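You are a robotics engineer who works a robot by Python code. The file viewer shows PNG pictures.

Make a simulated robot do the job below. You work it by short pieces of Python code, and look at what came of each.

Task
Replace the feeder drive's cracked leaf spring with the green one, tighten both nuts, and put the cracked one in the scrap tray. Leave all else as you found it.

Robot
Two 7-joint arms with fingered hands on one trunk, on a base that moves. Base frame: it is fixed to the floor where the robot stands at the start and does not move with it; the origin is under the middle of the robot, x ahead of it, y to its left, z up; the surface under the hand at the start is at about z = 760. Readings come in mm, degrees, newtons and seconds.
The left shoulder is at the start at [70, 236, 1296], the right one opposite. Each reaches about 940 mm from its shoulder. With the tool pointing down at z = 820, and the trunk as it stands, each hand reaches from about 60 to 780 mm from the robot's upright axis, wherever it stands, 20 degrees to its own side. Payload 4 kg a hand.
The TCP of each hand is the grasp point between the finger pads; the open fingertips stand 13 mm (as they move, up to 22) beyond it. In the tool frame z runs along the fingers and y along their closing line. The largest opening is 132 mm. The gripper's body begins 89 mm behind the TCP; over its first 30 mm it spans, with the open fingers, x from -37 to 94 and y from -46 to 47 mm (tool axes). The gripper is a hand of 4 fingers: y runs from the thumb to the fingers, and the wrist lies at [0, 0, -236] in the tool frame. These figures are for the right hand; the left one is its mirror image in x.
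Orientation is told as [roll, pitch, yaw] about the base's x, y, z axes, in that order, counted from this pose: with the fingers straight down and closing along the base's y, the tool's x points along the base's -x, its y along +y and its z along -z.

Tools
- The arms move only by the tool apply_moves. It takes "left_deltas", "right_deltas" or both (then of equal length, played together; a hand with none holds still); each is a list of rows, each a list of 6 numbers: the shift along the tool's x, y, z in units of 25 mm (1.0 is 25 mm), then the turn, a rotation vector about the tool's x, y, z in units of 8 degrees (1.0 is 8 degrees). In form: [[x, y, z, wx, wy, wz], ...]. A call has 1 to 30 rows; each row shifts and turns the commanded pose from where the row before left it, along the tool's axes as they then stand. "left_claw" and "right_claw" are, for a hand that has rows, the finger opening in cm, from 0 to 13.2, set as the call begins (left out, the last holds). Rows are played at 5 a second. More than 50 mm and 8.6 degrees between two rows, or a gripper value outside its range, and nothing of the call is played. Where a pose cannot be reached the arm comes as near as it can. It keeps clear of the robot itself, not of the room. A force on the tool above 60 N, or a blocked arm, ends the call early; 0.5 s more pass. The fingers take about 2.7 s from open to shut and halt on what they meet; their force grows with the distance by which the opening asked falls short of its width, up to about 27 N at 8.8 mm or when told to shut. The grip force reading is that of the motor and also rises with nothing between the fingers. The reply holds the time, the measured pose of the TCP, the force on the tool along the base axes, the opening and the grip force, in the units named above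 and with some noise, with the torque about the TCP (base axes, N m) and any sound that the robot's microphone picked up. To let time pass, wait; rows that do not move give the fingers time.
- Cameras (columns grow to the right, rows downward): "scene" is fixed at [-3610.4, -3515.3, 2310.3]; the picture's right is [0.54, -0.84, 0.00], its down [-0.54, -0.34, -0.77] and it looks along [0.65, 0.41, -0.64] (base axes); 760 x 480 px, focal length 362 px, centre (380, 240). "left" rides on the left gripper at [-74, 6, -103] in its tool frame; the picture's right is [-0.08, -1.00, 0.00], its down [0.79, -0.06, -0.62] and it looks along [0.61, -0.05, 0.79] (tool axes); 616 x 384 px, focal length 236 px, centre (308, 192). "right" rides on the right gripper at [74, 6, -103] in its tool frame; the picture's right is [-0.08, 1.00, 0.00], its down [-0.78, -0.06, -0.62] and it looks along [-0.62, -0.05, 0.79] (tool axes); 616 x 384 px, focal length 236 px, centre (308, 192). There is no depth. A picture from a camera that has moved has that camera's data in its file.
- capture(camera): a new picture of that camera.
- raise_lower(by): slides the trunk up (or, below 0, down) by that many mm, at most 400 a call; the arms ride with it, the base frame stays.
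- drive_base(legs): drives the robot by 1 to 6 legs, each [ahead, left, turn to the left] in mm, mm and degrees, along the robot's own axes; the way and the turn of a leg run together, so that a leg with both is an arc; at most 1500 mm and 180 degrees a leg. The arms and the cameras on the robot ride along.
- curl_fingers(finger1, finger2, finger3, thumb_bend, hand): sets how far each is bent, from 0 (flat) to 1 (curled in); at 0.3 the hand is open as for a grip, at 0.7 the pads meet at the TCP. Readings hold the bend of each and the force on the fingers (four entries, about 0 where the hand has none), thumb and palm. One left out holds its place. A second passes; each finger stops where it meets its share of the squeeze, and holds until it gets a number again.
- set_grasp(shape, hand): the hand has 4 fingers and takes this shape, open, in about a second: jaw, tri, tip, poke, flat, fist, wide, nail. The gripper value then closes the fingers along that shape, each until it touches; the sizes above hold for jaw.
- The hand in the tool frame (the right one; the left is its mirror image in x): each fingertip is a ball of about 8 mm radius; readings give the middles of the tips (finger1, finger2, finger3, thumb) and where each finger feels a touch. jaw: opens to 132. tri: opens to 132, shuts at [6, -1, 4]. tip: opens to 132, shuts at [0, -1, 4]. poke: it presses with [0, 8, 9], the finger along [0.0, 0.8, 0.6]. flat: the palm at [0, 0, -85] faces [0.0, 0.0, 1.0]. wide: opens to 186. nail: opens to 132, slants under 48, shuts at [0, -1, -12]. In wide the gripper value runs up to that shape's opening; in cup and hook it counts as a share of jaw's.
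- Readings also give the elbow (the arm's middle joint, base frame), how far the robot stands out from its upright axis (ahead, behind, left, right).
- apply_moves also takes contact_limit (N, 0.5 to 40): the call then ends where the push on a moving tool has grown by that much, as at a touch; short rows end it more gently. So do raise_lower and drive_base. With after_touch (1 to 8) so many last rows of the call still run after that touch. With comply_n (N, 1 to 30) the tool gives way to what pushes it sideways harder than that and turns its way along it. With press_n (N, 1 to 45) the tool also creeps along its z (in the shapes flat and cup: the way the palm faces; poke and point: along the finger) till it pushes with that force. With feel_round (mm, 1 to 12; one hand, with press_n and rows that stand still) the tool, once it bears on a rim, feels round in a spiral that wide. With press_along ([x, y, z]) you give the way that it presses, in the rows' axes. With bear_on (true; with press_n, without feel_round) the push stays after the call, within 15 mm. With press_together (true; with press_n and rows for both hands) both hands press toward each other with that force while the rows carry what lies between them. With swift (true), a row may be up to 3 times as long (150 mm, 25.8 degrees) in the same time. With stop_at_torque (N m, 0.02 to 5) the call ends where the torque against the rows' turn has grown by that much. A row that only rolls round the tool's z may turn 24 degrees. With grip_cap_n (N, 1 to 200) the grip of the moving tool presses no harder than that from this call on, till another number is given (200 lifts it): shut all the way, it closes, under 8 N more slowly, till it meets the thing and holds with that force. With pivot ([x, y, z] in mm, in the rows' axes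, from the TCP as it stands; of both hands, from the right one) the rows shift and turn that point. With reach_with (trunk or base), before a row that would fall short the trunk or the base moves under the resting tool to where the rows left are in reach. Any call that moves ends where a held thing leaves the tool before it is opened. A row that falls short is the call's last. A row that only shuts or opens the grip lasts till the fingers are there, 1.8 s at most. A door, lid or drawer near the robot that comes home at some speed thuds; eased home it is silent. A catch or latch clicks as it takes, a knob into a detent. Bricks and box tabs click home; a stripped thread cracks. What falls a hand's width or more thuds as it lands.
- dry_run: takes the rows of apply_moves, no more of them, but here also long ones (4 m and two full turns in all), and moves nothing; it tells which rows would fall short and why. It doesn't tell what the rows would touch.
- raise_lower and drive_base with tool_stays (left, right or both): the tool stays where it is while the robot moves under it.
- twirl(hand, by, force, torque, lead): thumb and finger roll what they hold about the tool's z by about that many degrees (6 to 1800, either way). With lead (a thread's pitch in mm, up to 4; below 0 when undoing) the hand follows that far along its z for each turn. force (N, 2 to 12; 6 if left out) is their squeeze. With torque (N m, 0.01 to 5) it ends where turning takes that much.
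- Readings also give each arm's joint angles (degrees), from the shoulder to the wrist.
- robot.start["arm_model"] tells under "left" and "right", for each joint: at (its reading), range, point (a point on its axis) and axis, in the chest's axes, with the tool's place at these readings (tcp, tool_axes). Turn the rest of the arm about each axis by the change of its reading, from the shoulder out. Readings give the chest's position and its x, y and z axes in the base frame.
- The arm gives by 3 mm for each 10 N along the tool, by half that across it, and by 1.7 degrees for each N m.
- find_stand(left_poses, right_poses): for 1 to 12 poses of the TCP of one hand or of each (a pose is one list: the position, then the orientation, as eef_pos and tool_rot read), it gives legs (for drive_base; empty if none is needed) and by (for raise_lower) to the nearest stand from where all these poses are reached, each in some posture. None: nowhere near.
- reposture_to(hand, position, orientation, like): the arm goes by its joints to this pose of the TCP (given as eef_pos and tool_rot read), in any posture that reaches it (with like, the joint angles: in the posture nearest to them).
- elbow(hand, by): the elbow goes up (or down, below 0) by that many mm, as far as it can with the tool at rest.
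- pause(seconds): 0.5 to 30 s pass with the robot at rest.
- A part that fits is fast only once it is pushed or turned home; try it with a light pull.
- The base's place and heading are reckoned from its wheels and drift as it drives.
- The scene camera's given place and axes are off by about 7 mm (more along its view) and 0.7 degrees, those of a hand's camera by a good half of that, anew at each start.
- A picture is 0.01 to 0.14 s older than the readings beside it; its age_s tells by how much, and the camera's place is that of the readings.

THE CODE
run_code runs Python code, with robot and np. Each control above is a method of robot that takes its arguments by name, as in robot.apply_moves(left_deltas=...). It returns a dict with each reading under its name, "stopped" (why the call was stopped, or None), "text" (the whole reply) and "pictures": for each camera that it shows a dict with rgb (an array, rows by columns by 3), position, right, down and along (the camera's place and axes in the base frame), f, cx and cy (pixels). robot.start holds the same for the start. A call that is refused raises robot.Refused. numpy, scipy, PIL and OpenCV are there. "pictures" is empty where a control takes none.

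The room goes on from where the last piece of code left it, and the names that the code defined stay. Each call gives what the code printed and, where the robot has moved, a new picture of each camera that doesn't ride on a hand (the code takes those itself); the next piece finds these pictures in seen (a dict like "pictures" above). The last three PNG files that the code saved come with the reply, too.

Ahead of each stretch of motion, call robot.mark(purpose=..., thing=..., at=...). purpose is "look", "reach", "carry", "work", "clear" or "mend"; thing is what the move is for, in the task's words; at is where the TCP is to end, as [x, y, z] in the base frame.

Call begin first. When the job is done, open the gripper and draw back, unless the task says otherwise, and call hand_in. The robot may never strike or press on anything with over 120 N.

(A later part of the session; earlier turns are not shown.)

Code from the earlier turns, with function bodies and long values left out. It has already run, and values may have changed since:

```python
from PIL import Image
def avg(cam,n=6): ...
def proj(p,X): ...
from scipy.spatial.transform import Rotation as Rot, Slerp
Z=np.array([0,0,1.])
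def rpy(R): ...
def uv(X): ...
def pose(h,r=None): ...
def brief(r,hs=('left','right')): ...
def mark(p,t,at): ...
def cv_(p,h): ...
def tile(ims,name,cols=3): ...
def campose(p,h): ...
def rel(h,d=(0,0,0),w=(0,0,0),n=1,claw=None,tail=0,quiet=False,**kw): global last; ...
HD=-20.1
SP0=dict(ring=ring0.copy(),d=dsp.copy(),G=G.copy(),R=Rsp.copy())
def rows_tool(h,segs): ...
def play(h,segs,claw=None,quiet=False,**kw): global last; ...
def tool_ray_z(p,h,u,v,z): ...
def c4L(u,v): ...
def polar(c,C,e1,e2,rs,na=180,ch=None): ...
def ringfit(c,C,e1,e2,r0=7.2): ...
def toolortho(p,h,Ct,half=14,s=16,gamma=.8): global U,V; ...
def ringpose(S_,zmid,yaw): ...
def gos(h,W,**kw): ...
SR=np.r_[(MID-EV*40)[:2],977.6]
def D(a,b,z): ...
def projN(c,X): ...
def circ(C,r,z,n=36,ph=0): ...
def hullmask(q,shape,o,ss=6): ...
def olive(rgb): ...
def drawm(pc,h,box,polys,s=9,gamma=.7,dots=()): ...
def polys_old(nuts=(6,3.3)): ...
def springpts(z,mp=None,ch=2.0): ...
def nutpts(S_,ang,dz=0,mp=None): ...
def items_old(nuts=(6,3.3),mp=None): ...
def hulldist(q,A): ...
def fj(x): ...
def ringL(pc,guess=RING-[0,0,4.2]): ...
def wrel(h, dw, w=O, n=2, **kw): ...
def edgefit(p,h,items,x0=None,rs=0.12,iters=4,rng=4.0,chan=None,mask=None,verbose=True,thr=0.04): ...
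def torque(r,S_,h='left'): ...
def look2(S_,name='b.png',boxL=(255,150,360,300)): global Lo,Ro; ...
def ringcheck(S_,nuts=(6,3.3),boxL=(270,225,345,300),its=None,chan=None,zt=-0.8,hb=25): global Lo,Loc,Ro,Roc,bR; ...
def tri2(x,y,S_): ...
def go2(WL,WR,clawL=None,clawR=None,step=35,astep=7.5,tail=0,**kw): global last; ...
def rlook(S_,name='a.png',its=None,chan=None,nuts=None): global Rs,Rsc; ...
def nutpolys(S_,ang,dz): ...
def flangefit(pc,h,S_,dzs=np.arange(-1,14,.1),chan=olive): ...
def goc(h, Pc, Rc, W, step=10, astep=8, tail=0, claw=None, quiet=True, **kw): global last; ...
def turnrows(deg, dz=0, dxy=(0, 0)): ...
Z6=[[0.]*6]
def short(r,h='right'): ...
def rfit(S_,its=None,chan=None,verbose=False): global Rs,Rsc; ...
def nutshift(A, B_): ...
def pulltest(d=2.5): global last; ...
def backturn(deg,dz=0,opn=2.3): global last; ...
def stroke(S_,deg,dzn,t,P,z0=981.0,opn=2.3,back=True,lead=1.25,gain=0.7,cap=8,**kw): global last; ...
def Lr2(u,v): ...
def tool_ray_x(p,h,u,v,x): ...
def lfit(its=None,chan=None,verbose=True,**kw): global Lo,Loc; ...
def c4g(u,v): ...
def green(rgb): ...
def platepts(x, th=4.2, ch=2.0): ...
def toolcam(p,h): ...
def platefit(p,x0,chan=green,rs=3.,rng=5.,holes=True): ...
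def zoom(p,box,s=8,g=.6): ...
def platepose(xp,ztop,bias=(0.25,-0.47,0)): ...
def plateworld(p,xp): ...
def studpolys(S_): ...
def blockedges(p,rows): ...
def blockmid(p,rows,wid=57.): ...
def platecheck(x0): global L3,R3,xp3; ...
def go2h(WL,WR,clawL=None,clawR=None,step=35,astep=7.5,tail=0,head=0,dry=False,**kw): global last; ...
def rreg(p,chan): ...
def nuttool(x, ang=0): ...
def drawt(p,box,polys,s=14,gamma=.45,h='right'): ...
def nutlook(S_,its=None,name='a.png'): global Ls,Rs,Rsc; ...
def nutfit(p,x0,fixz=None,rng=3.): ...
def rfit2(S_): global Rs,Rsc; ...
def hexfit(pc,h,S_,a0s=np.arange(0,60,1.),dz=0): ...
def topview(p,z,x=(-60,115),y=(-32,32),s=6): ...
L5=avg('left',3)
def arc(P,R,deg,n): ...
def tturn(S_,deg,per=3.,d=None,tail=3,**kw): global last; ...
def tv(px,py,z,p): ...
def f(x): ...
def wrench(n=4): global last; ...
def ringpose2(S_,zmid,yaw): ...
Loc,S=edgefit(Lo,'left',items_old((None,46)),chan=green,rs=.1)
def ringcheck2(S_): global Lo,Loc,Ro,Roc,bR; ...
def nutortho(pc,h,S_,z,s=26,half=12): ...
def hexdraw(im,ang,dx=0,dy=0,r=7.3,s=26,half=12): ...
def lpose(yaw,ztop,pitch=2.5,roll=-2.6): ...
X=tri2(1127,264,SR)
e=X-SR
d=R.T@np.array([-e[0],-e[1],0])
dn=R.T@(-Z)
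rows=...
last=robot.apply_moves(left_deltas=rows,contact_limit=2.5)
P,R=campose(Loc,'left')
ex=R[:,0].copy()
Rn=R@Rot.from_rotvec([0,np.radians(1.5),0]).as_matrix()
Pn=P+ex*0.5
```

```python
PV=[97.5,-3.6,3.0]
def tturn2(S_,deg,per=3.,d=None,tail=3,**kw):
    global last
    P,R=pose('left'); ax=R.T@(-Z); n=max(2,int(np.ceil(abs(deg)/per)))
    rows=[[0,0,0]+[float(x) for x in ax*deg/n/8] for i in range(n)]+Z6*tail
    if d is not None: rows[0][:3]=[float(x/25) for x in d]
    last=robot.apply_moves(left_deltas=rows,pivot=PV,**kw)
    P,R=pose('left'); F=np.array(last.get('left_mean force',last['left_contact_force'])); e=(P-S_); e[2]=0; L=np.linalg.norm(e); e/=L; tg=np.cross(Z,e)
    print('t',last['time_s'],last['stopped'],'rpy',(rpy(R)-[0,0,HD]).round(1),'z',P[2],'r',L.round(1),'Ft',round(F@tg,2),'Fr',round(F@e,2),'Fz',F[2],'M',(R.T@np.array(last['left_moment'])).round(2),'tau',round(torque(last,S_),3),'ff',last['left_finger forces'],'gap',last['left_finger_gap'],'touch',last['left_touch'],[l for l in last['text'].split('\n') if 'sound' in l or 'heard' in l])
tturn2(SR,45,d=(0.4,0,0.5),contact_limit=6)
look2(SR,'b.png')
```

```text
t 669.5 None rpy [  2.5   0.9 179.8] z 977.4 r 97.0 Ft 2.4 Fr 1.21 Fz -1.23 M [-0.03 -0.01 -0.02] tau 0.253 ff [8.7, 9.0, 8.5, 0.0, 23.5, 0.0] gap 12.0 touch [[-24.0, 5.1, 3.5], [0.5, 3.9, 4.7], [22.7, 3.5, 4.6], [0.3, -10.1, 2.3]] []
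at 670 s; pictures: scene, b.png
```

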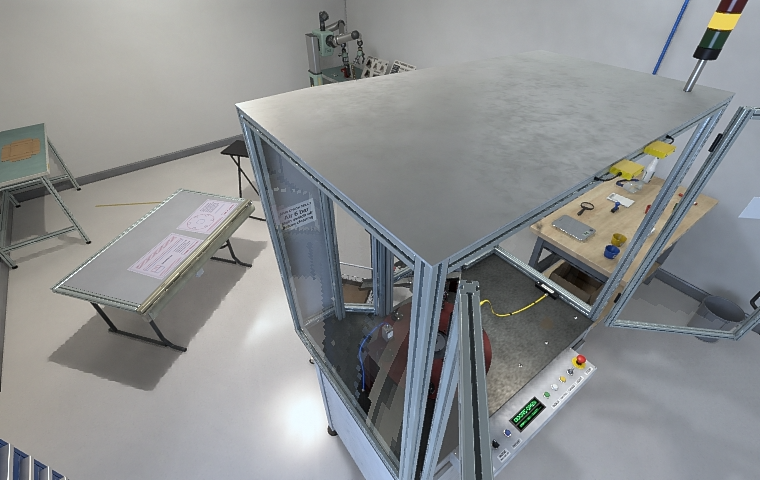

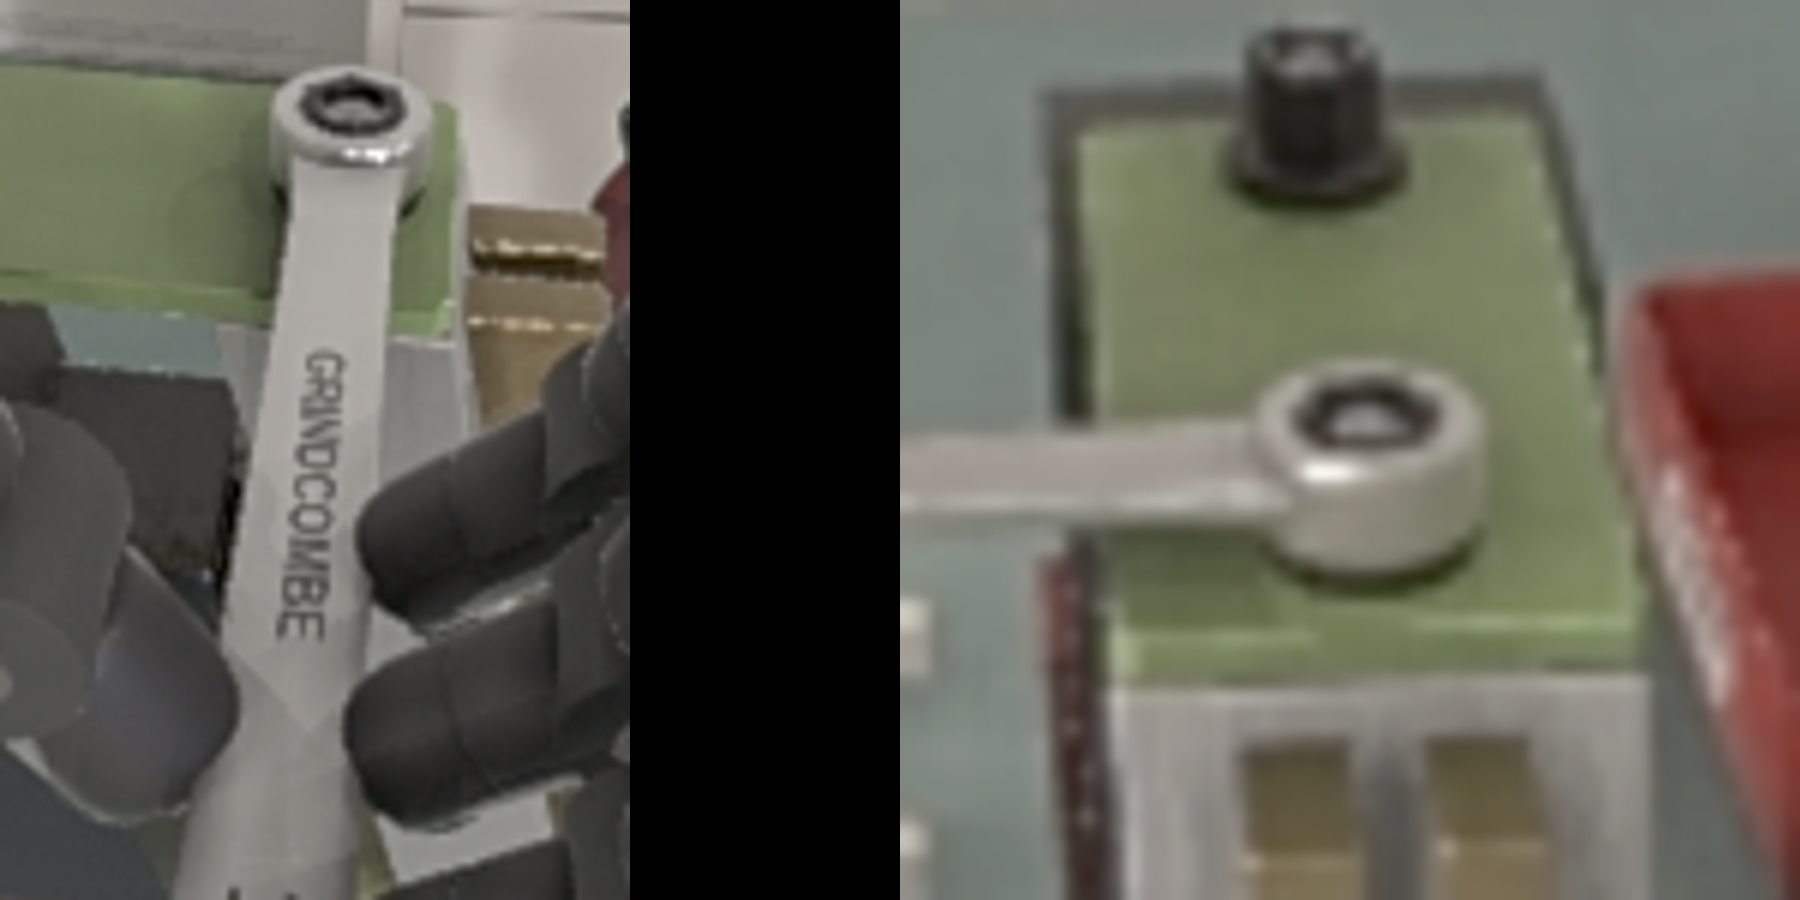

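```python
tturn2(SR,37,per=2.7,d=(-0.3,0,0),tail=4,contact_limit=6)
look2(SR,'b.png')
```

```text
t 673.3 None rpy [  2.2   0.8 142.8] z 976.7 r 97.7 Ft 4.43 Fr -0.31 Fz -2.11 M [-0.07  0.   -0.06] tau 0.493 ff [9.3, 9.3, 8.3, 0.0, 22.3, 0.0] gap 12.0 touch [[-24.2, 4.7, 4.0], [-0.2, 3.6, 3.9], [23.6, 3.7, 3.6], [-0.6, -10.6, 3.0]] []
at 673 s; pictures: scene, b.png
```

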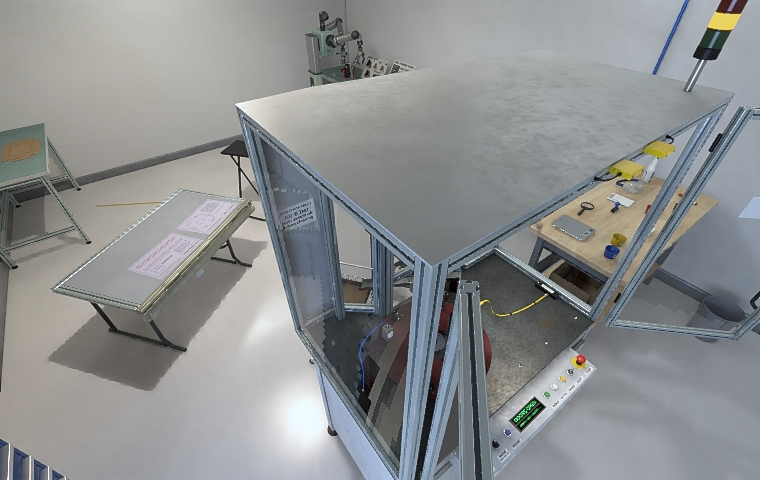

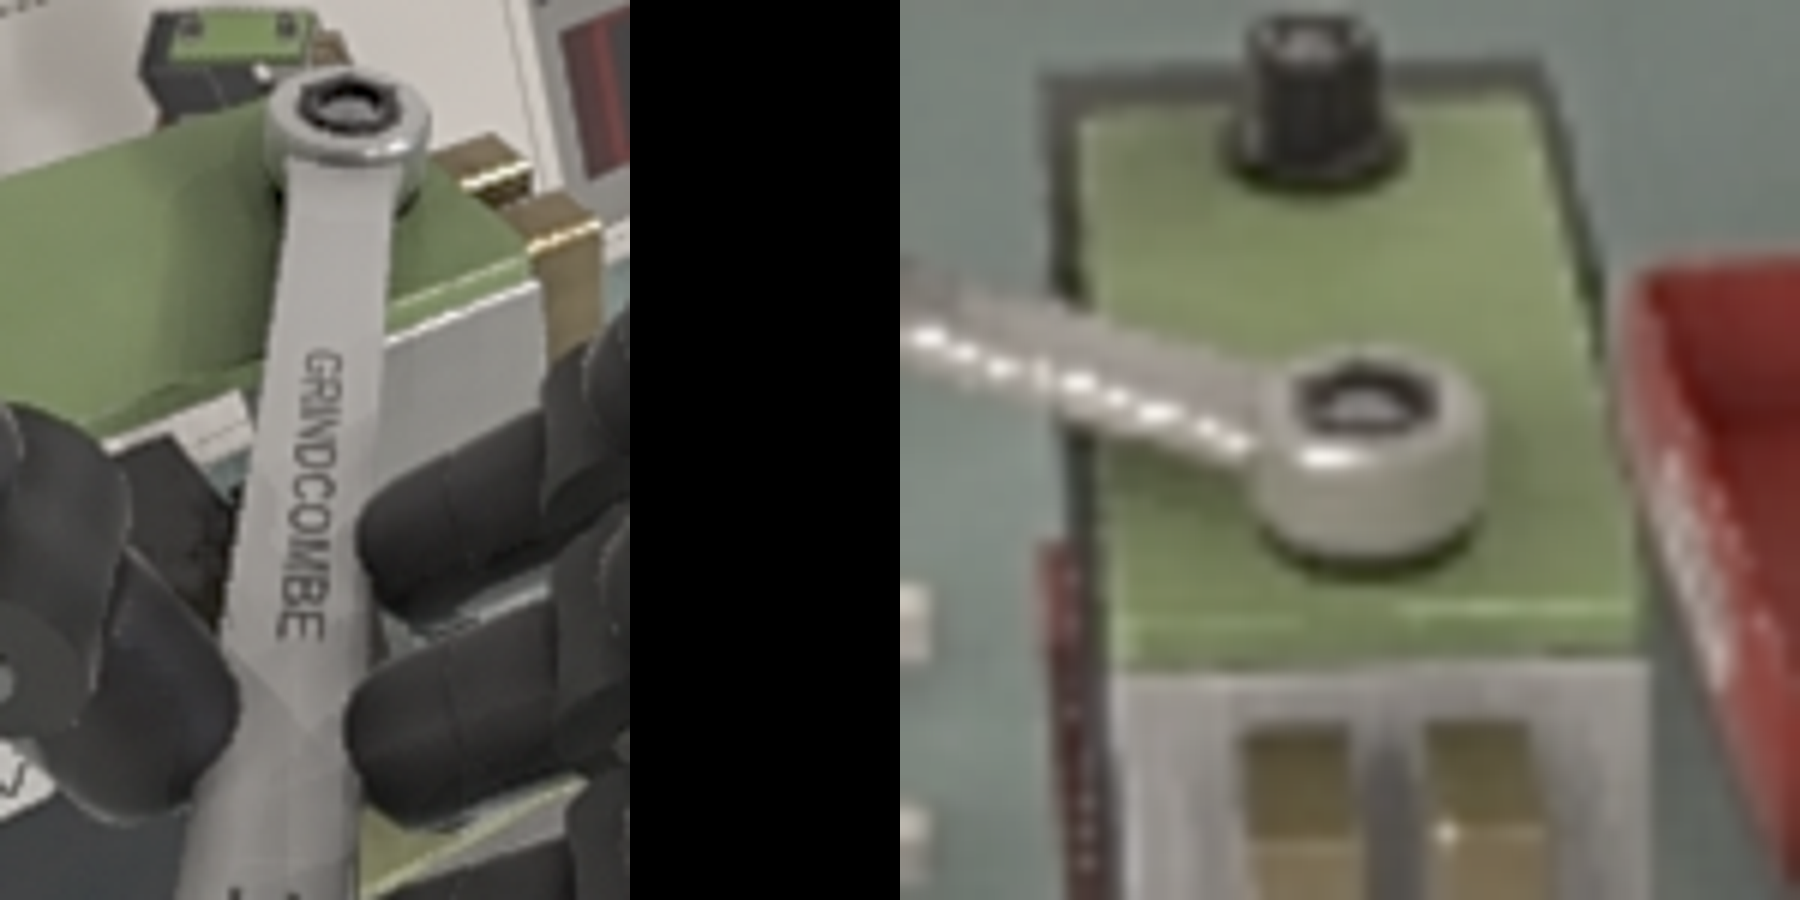

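```python
import inspect
print(PV, SR, uv(SR))
print(pose('left'))
print(SP0)
```

```text
[97.5, -3.6, 3.0] [ 637.28 -332.2   977.6 ] [712.63 -92.96 977.6 ]
(array([ 582.8, -251.1,  976.7]), array([[ 0.54, -0.84, -0.02],
       [-0.84, -0.54, -0.03],
       [ 0.01,  0.04, -1.  ]]))
{'ring': array([1143.65,   15.71,  766.  ]), 'd': array([ 0.83, -0.55,  0.  ]), 'G': array([1056.06,   73.61,  766.  ]), 'R': array([[ 0.83, -0.55,  0.  ],
       [-0.55, -0.83,  0.  ],
       [ 0.  ,  0.  , -1.  ]])}
at 673 s; pictures: none, as the robot has not moved
```

```python
look2(SR,'a.png')
P,R=pose('left')
mark('clear','spanner off the right nut',P+[0,0,28])
tturn2(SR,-6.5,per=2.2)
wrench(2)
look2(SR,'b.png')
```

```text
t 674.6 None rpy [  2.2   1.1 149.3] z 976.0 r 98.2 Ft -0.35 Fr -0.07 Fz -0.55 M [ 0.01  0.01 -0.02] tau -0.014 ff [8.7, 7.8, 7.6, 0.0, 24.4, 0.0] gap 11.7 touch [[-24.8, 4.5, 3.7], [-0.3, 3.4, 3.5], [23.1, 4.6, 4.5], [-0.4, -9.4, 2.5]] []
P [627.1 -44.7 976.1] F tool [ 0.18 -0.53  0.28] +- [0.1  0.12 0.16] M tool [-0.01  0.04 -0.02] +- [0.   0.01 0.01] M about ring [-0.01  0.03  0.03]
at 676 s; pictures: scene, a.png, b.png
```

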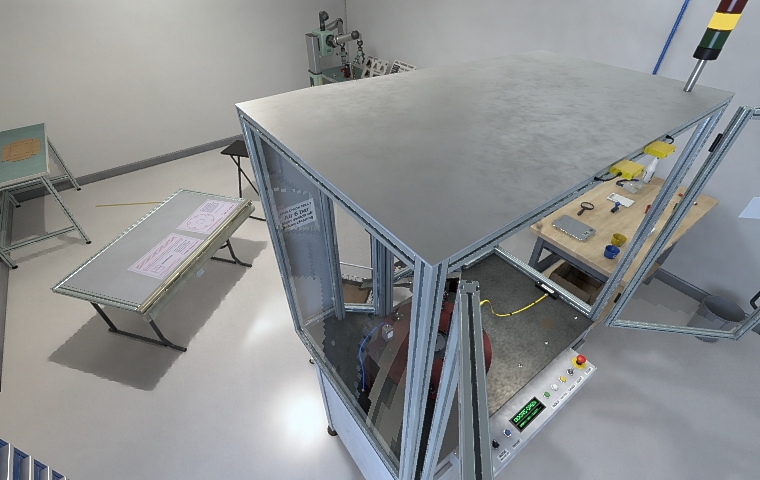

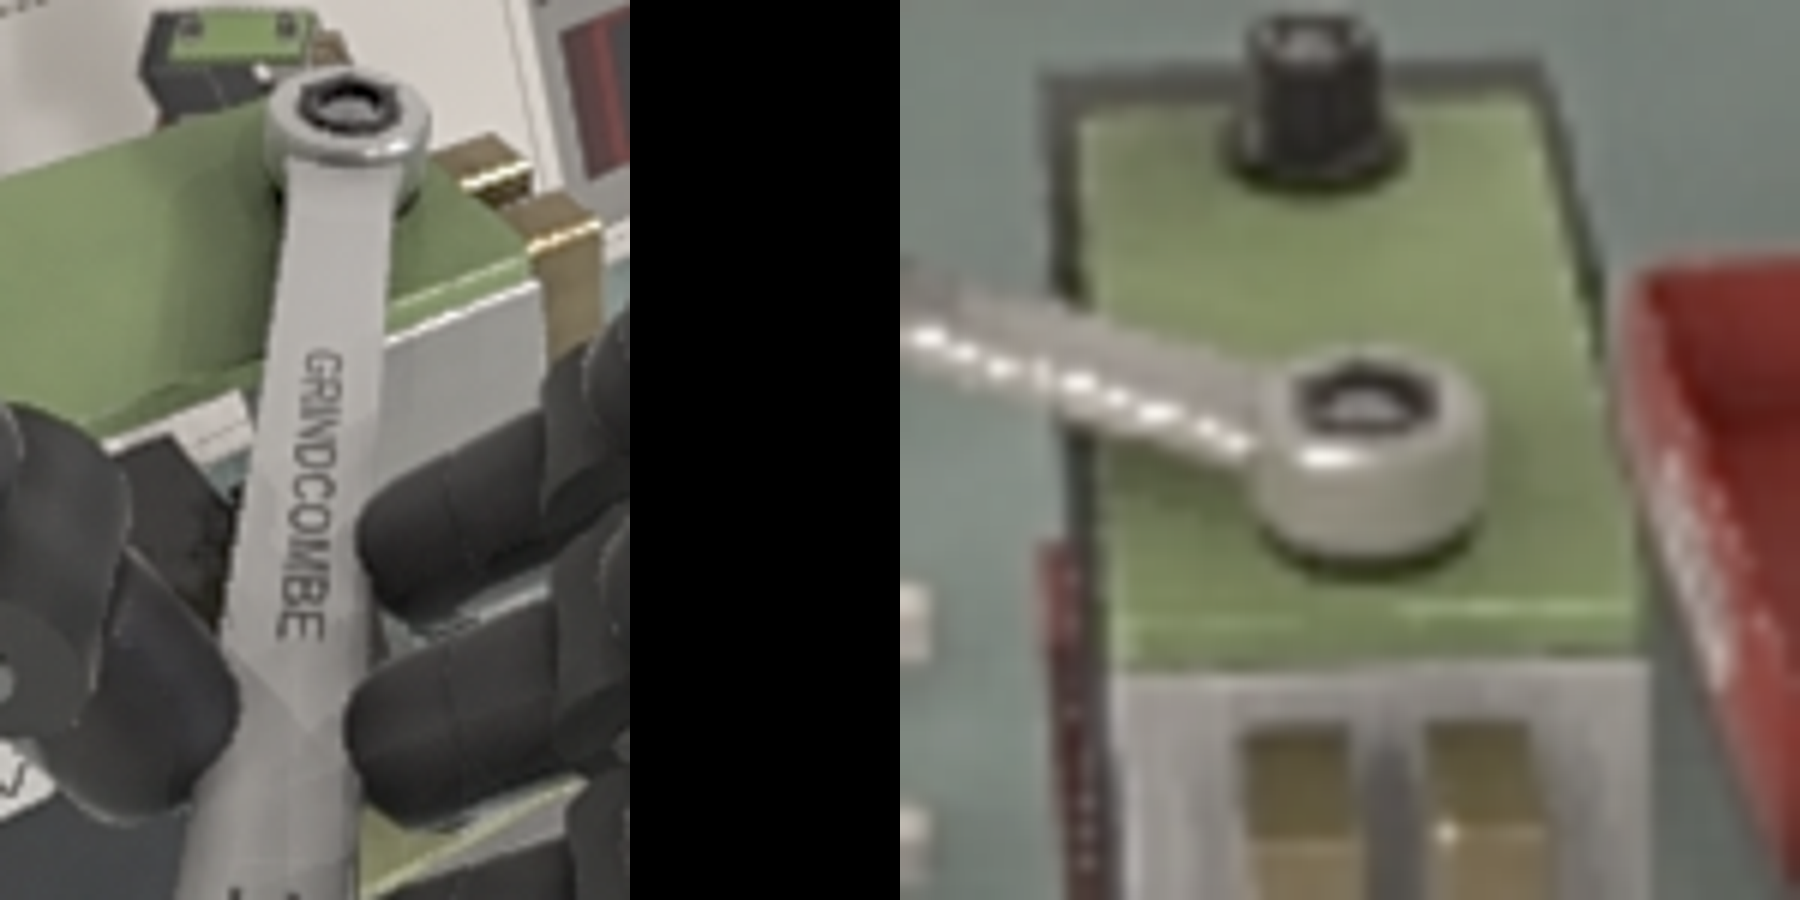

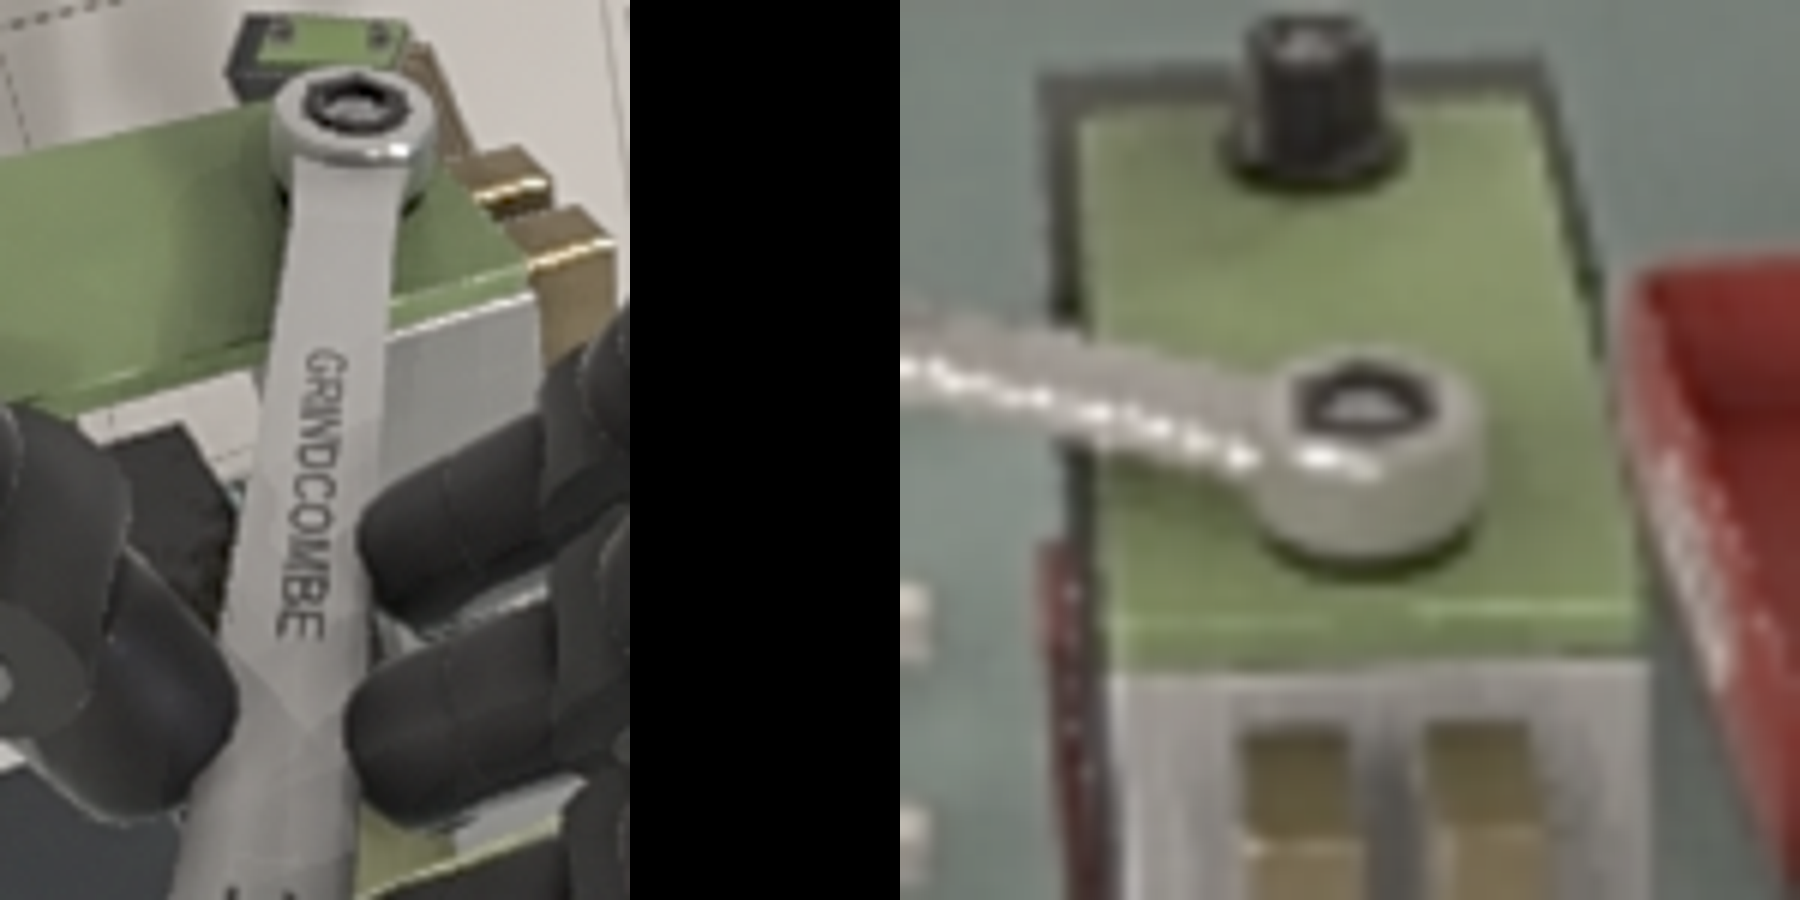

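```python
rel('left',d=(0,0,0),w=(0,3.2,0),n=4,tail=3,quiet=True)
P,R=pose('left'); print(last['stopped'],uv(P),rpy(R)-[0,0,HD],last.get('left_mean force'),last['left_moment'],last['left_finger forces'],last['left_finger_gap'],last['left_touch'])
look2(SR,'b.png')
```

```text
None [627.56 -45.5  975.8 ] [  2.5   4.  149.5] [1.38, -0.72, -1.1] [0.04, 0.04, 0.05] [9.2, 7.7, 7.6, 0.1, 25.0, 0.0] 11.8 [[-23.8, 4.7, 3.3], [0.2, 3.7, 4.0], [23.1, 4.2, 5.6], [0.3, -10.1, 2.0]]
at 677 s; pictures: scene, b.png
```

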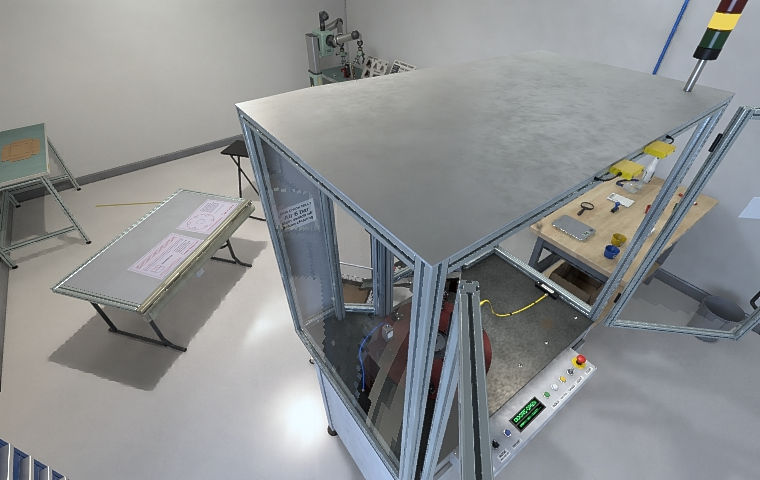

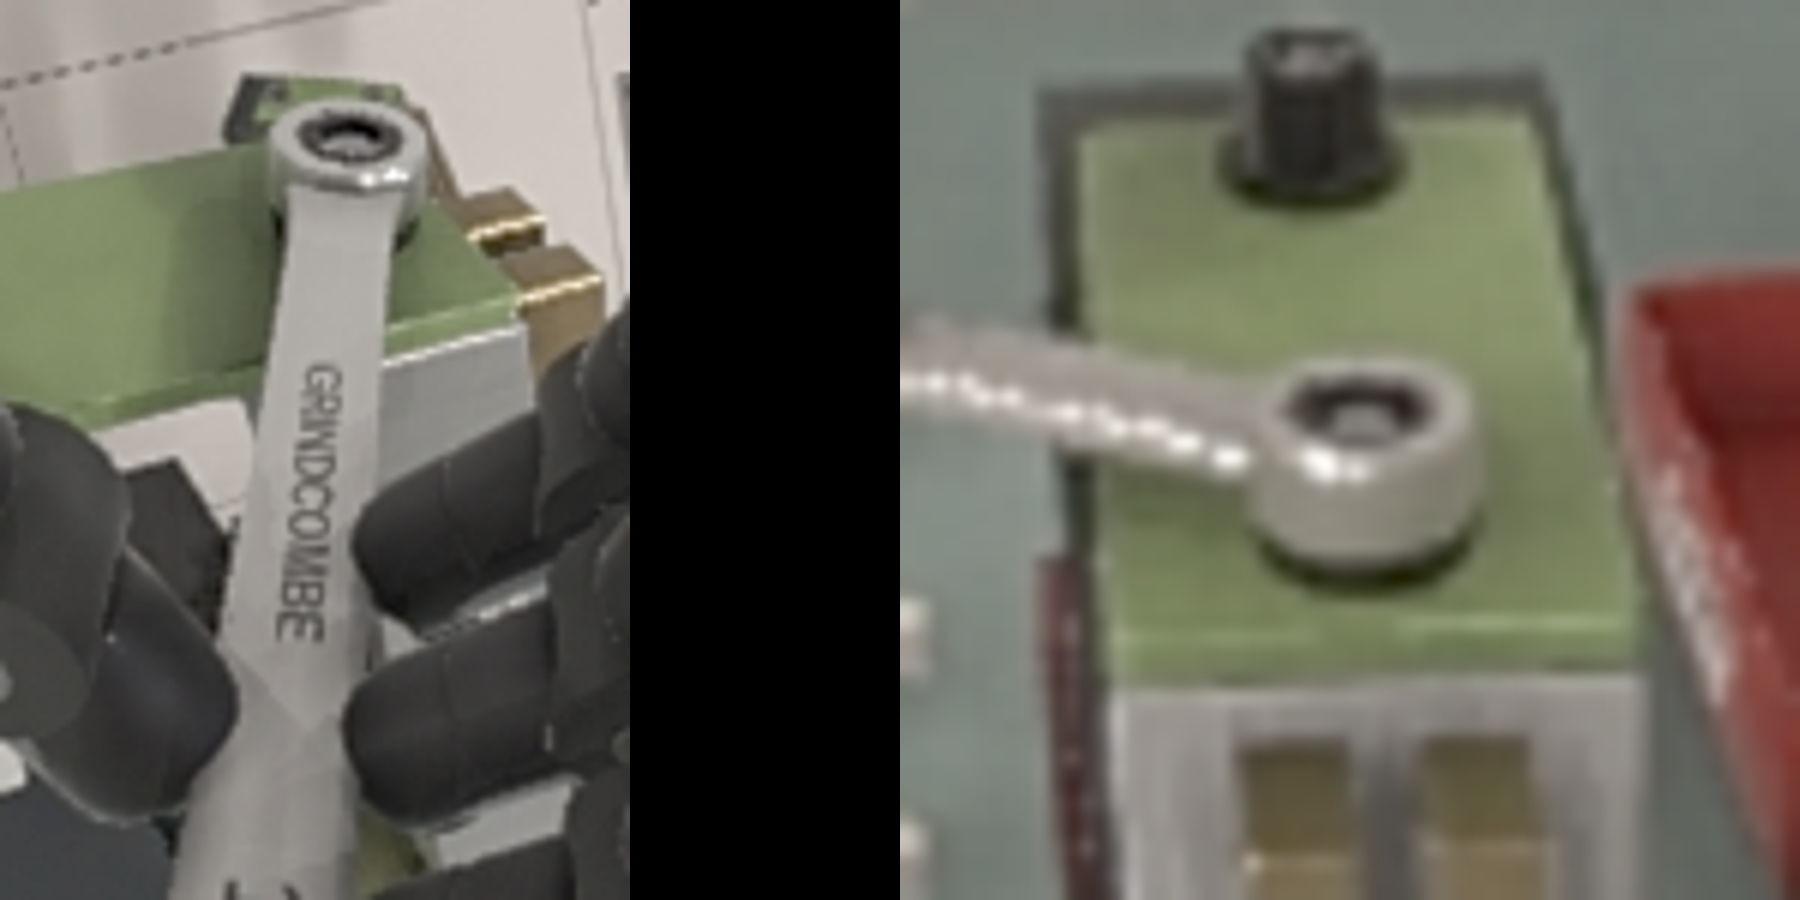

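```python
tturn2(SR,1.0,per=1,d=[0.6,0,0],tail=3)
look2(SR,'b.png')
```

```text
t 678.2 None rpy [  2.3   4.3 148.6] z 977.4 r 98.2 Ft -0.06 Fr 0.52 Fz -1.0 M [ 0.01 -0.01 -0.03] tau 0.024 ff [8.7, 7.8, 8.3, 0.0, 24.9, 0.0] gap 11.8 touch [[-23.7, 4.9, 4.3], [-0.2, 4.2, 4.0], [23.5, 3.9, 4.2], [0.4, -10.9, 3.9]] []
at 678 s; pictures: scene, b.png
```

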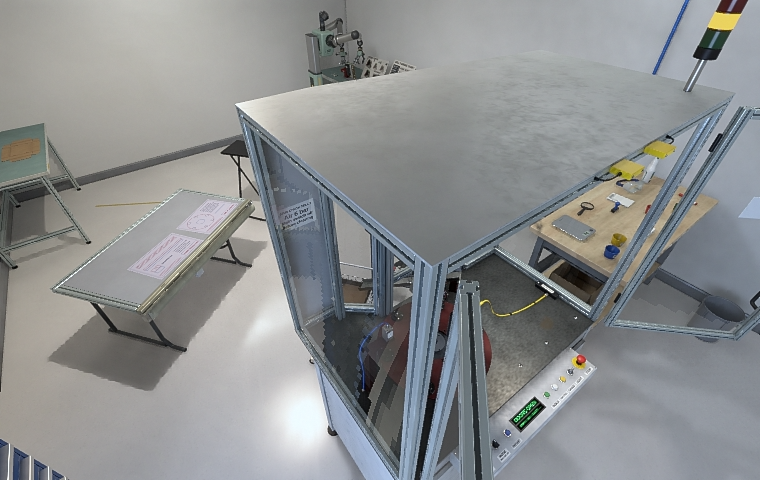

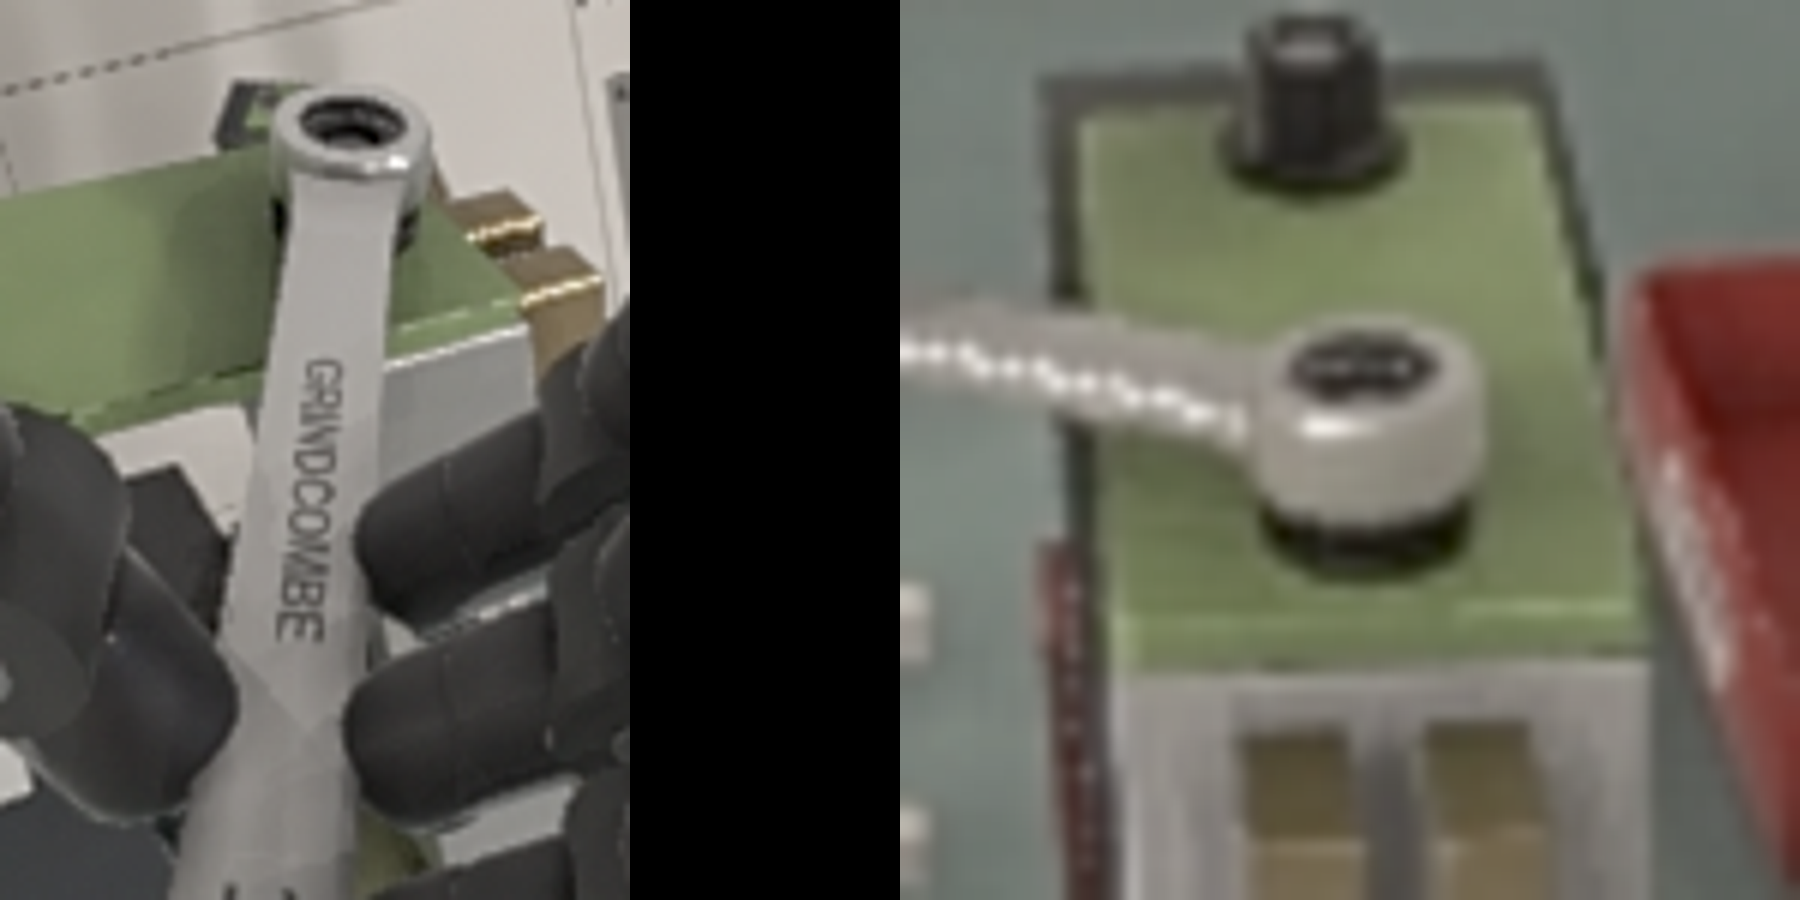

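```python
def liftrows(hs,pit):
    global last
    P,R=pose('left'); up=R.T@Z
    rows=[[float(x) for x in np.r_[up*h/25,0,p/8,0]] for h,p in zip(hs,pit)]
    return rows
last=robot.apply_moves(left_deltas=liftrows([1,1,1,1],[.5,.5,.3,.2])+Z6*2,contact_limit=2.5)
P,R=pose('left'); print(last['stopped'],uv(P),rpy(R)-[0,0,HD],R.T@np.array(last.get('left_mean force',last['left_contact_force'])),R.T@np.array(last['left_moment']),last['left_finger forces'],last['left_finger_gap'],last['left_touch'])
look2(SR,'b.png')
```

```text
None [629.21 -43.62 983.1 ] [  2.3   5.5 148.8] [-0.46  0.09 -0.19] [-0.04  0.07  0.03] [7.8, 7.4, 8.6, 0.1, 23.1, 0.0] 11.9 [[-24.6, 4.5, 2.9], [0.2, 4.6, 4.9], [23.2, 4.1, 6.9], [0.9, -9.7, 3.0]]
at 680 s; pictures: scene, b.png
```

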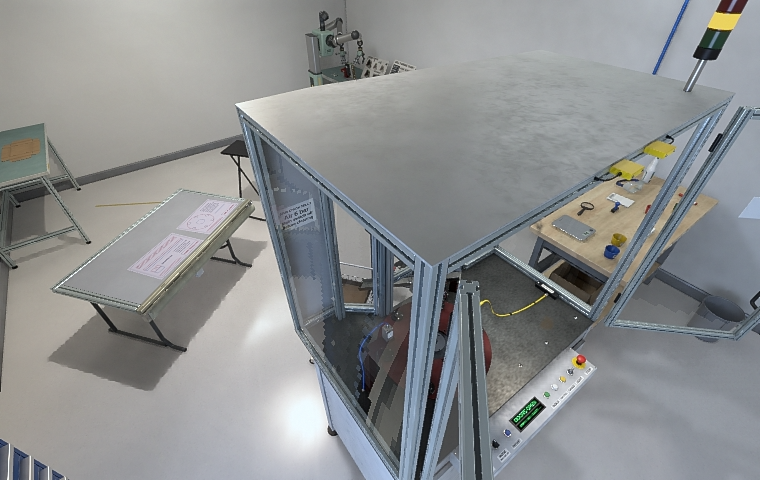

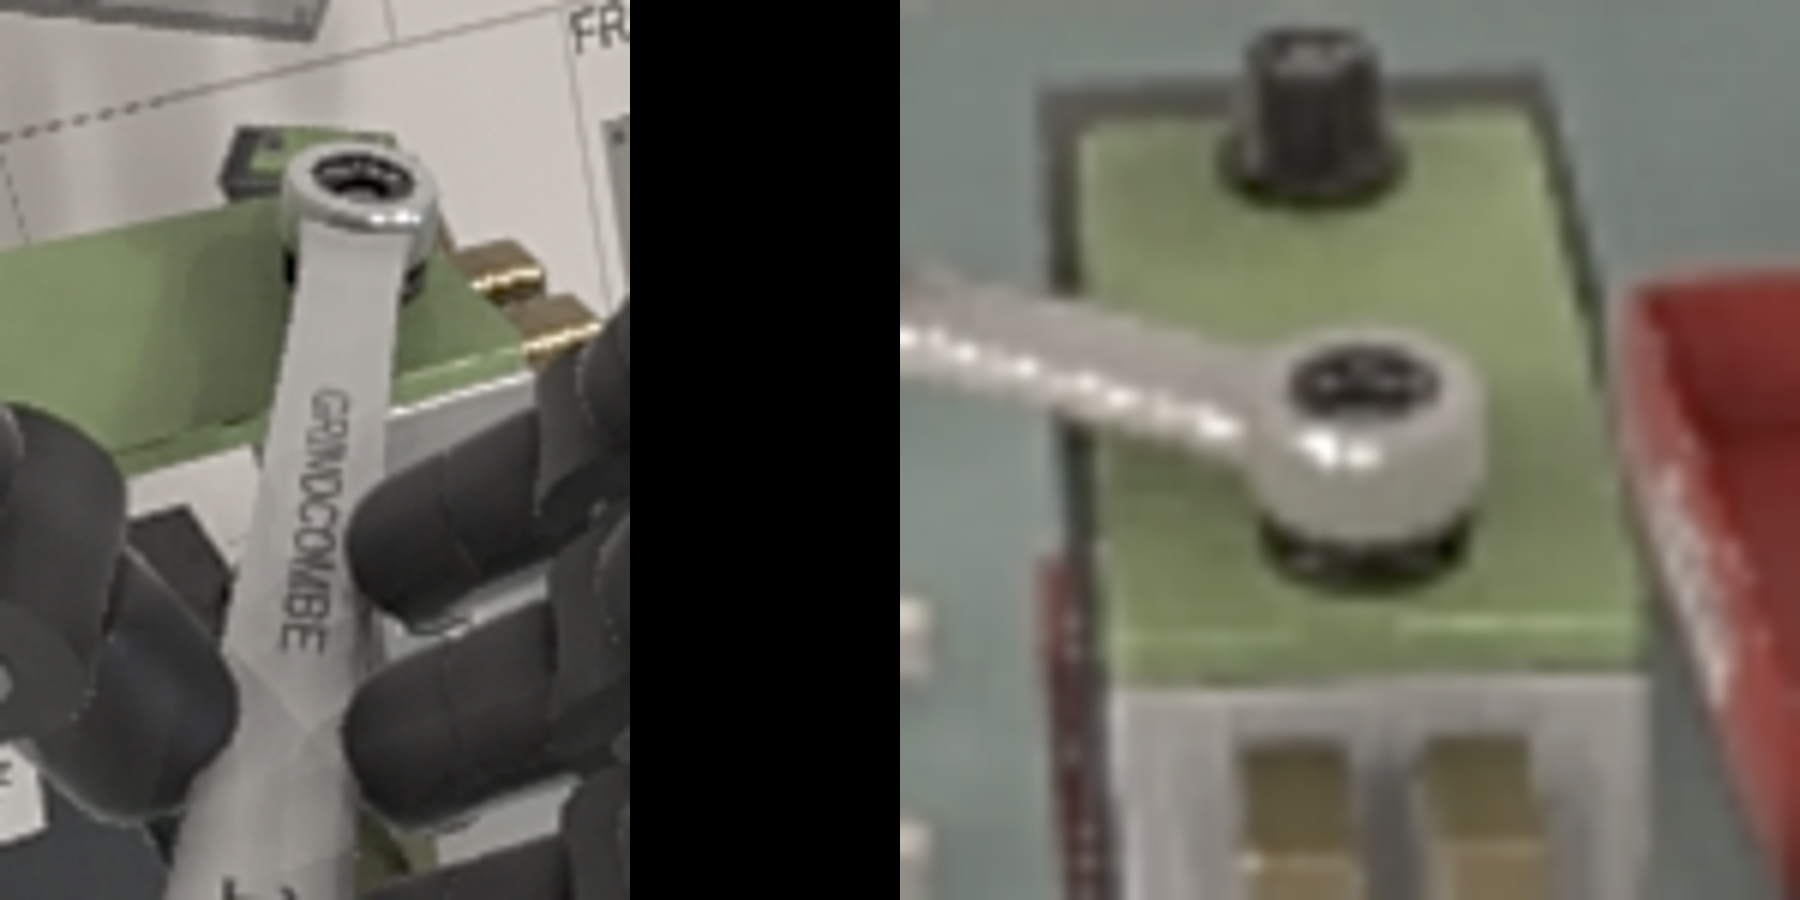

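```python
F,M=wrench(4)
print(last['left_touch'],last['left_finger forces'],last['left_fingertips'])
Lo=avg('left',4); Ro=avg('right',4); a=proj(cv_(Ro,'R'),SR).astype(int)
tile([drawm(Lo,'left',(230,60,400,310),[],4),drawm(Ro,'right',(a[0]-130,a[1]-70,a[0]+130,a[1]+70),[],4)],'a.png',2)
```

```text
P [629.2 -43.5 983.2] F tool [ 0.24  0.73 -0.58] +- [0.19 0.31 0.22] M tool [-0.05  0.1   0.03] +- [0.02 0.01 0.01] M about ring [-0.05  0.   -0.04]
[[-24.5, 3.8, 3.5], [0.2, 3.5, 4.9], [23.5, 3.8, 8.5], [-0.1, -9.8, 3.5]] [6.9, 7.6, 8.5, 0.0, 22.0, 0.0] [[-23.4, 10.8, 3.1], [0.1, 9.3, 4.8], [23.2, 7.9, 4.0], [-0.2, -15.3, 2.8]]
at 682 s; pictures: scene
```

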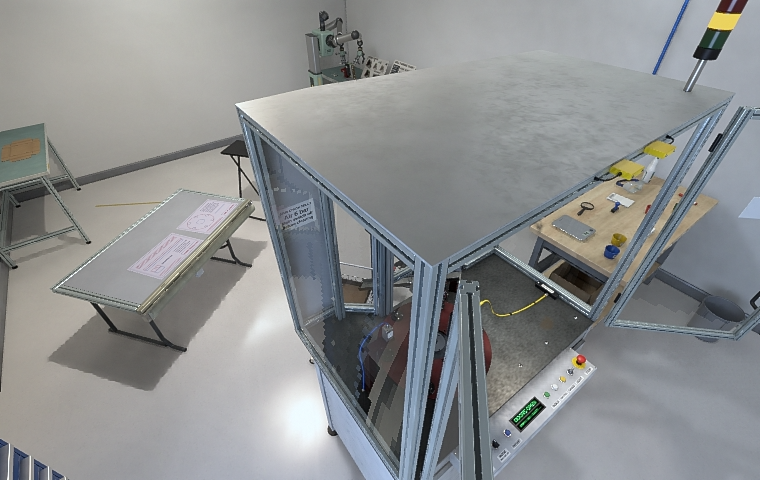

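```python
import os
print(os.getcwd())
Lo=avg('left',4); Ro=avg('right',4); a=proj(cv_(Ro,'R'),SR).astype(int); print(a)
im1=drawm(Lo,'left',(230,60,400,310),[],4)
im2=drawm(Ro,'right',(max(0,a[0]-40),max(0,a[1]-60),min(616,a[0]+160),min(384,a[1]+100)),[],6)
tile([im1,im2],'c.png',2)
tile([topview(Lo,3.),topview(L5,0.5)],'d.png',1)
Image.fromarray(Ro['rgb'].astype(np.uint8)).resize((1232,768),Image.BICUBIC).rotate(180).save('e.png')
```

```text
/workdir/runs/start0
[315 308]
at 682 s; pictures: d.png, e.png
```

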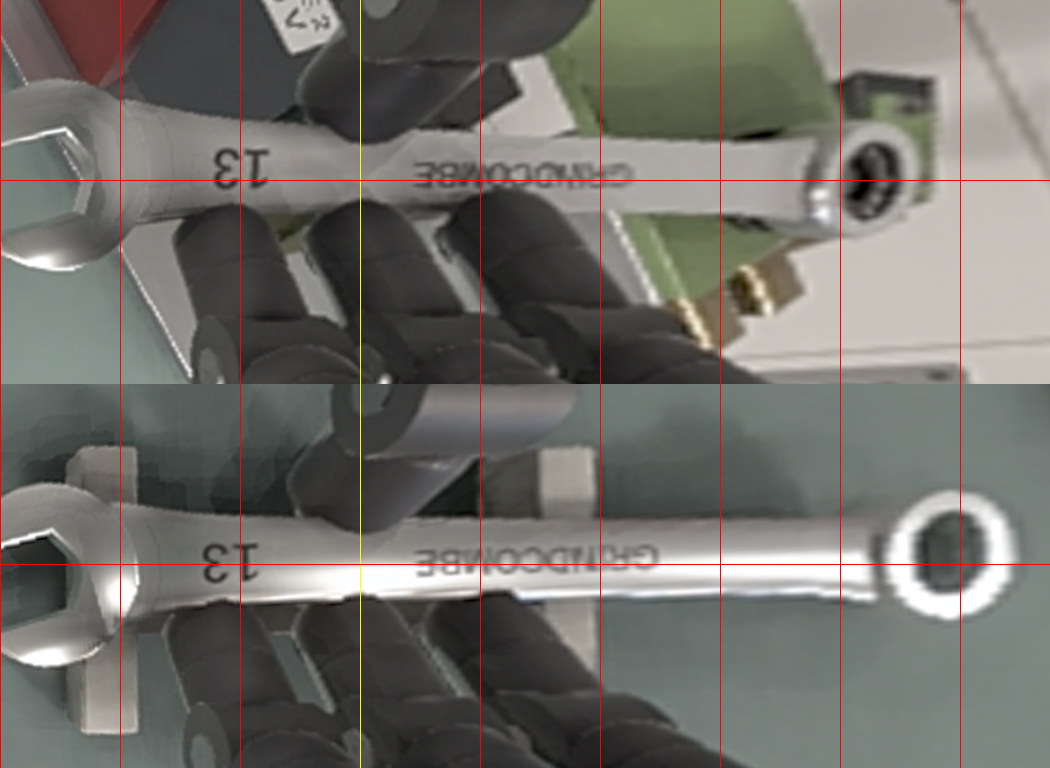

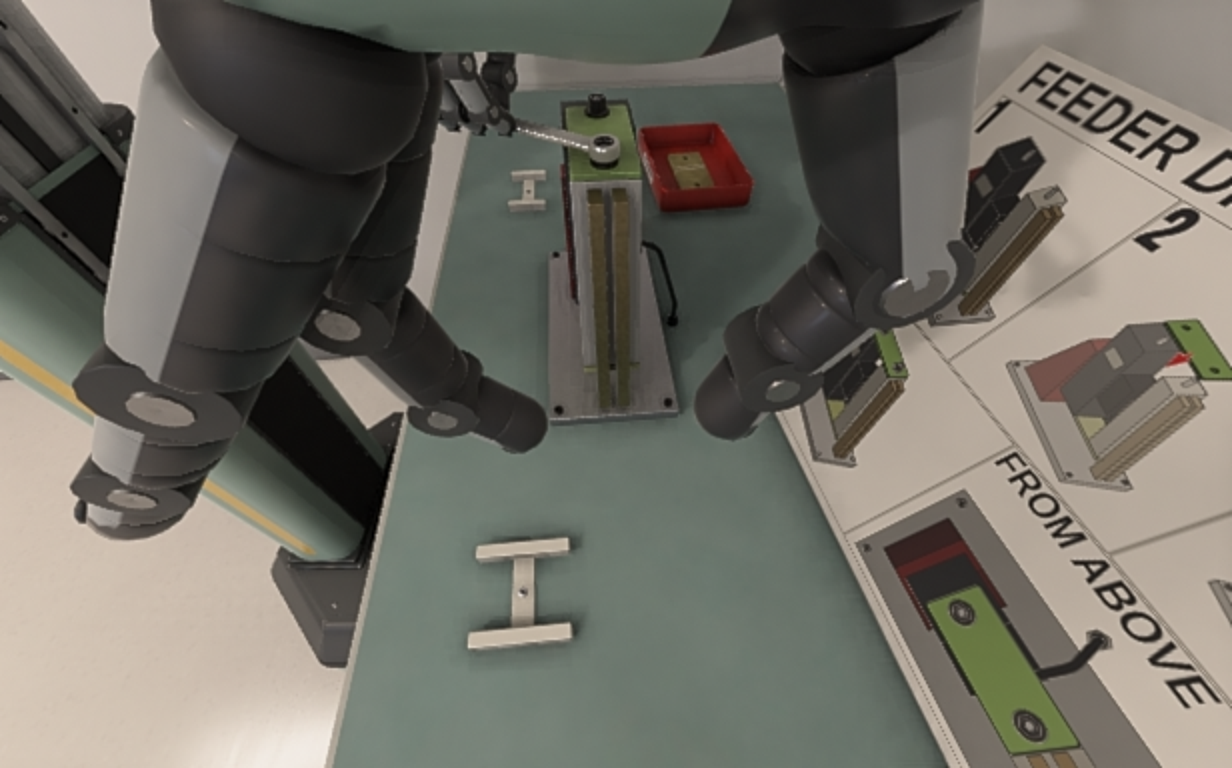

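```python
P,R=pose('left')
mark('mend','spanner (grip slid while lifting it off)',P+[0,0,-15])
last=robot.apply_moves(left_deltas=liftrows([-2,-2,-2,-1.5],[0,0,0,0])+Z6*1,contact_limit=4)
P,R=pose('left'); print(last['stopped'],uv(P),rpy(R)-[0,0,HD],R.T@np.array(last.get('left_mean force',last['left_contact_force'])),R.T@np.array(last['left_moment']),last['left_finger forces'],last['left_finger_gap'],last['left_touch'],last['left_fingertips'])
look2(SR,'b.png')
```

```text
stopped in row 5 (left hand): the force on the tool changed by as much as was asked; the commanded pose now lies on the row's line, as far along as the tool got [626.97 -43.59 977.5 ] [  2.5   5.8 148.6] [ 1.14  0.38 -0.27] [-0.03  0.    0.03] [5.7, 5.2, 6.0, 0.0, 16.2, 0.0] 9.2 [[-28.0, 2.5, 10.9], [-2.7, 2.2, 9.2], [22.8, 2.6, 12.0], [-5.4, -10.0, 11.0]] [[-22.6, 6.1, 3.2], [0.4, 4.4, 2.5], [22.8, 5.0, 3.0], [-0.2, -10.3, -0.2]]
at 683 s; pictures: scene, b.png
```

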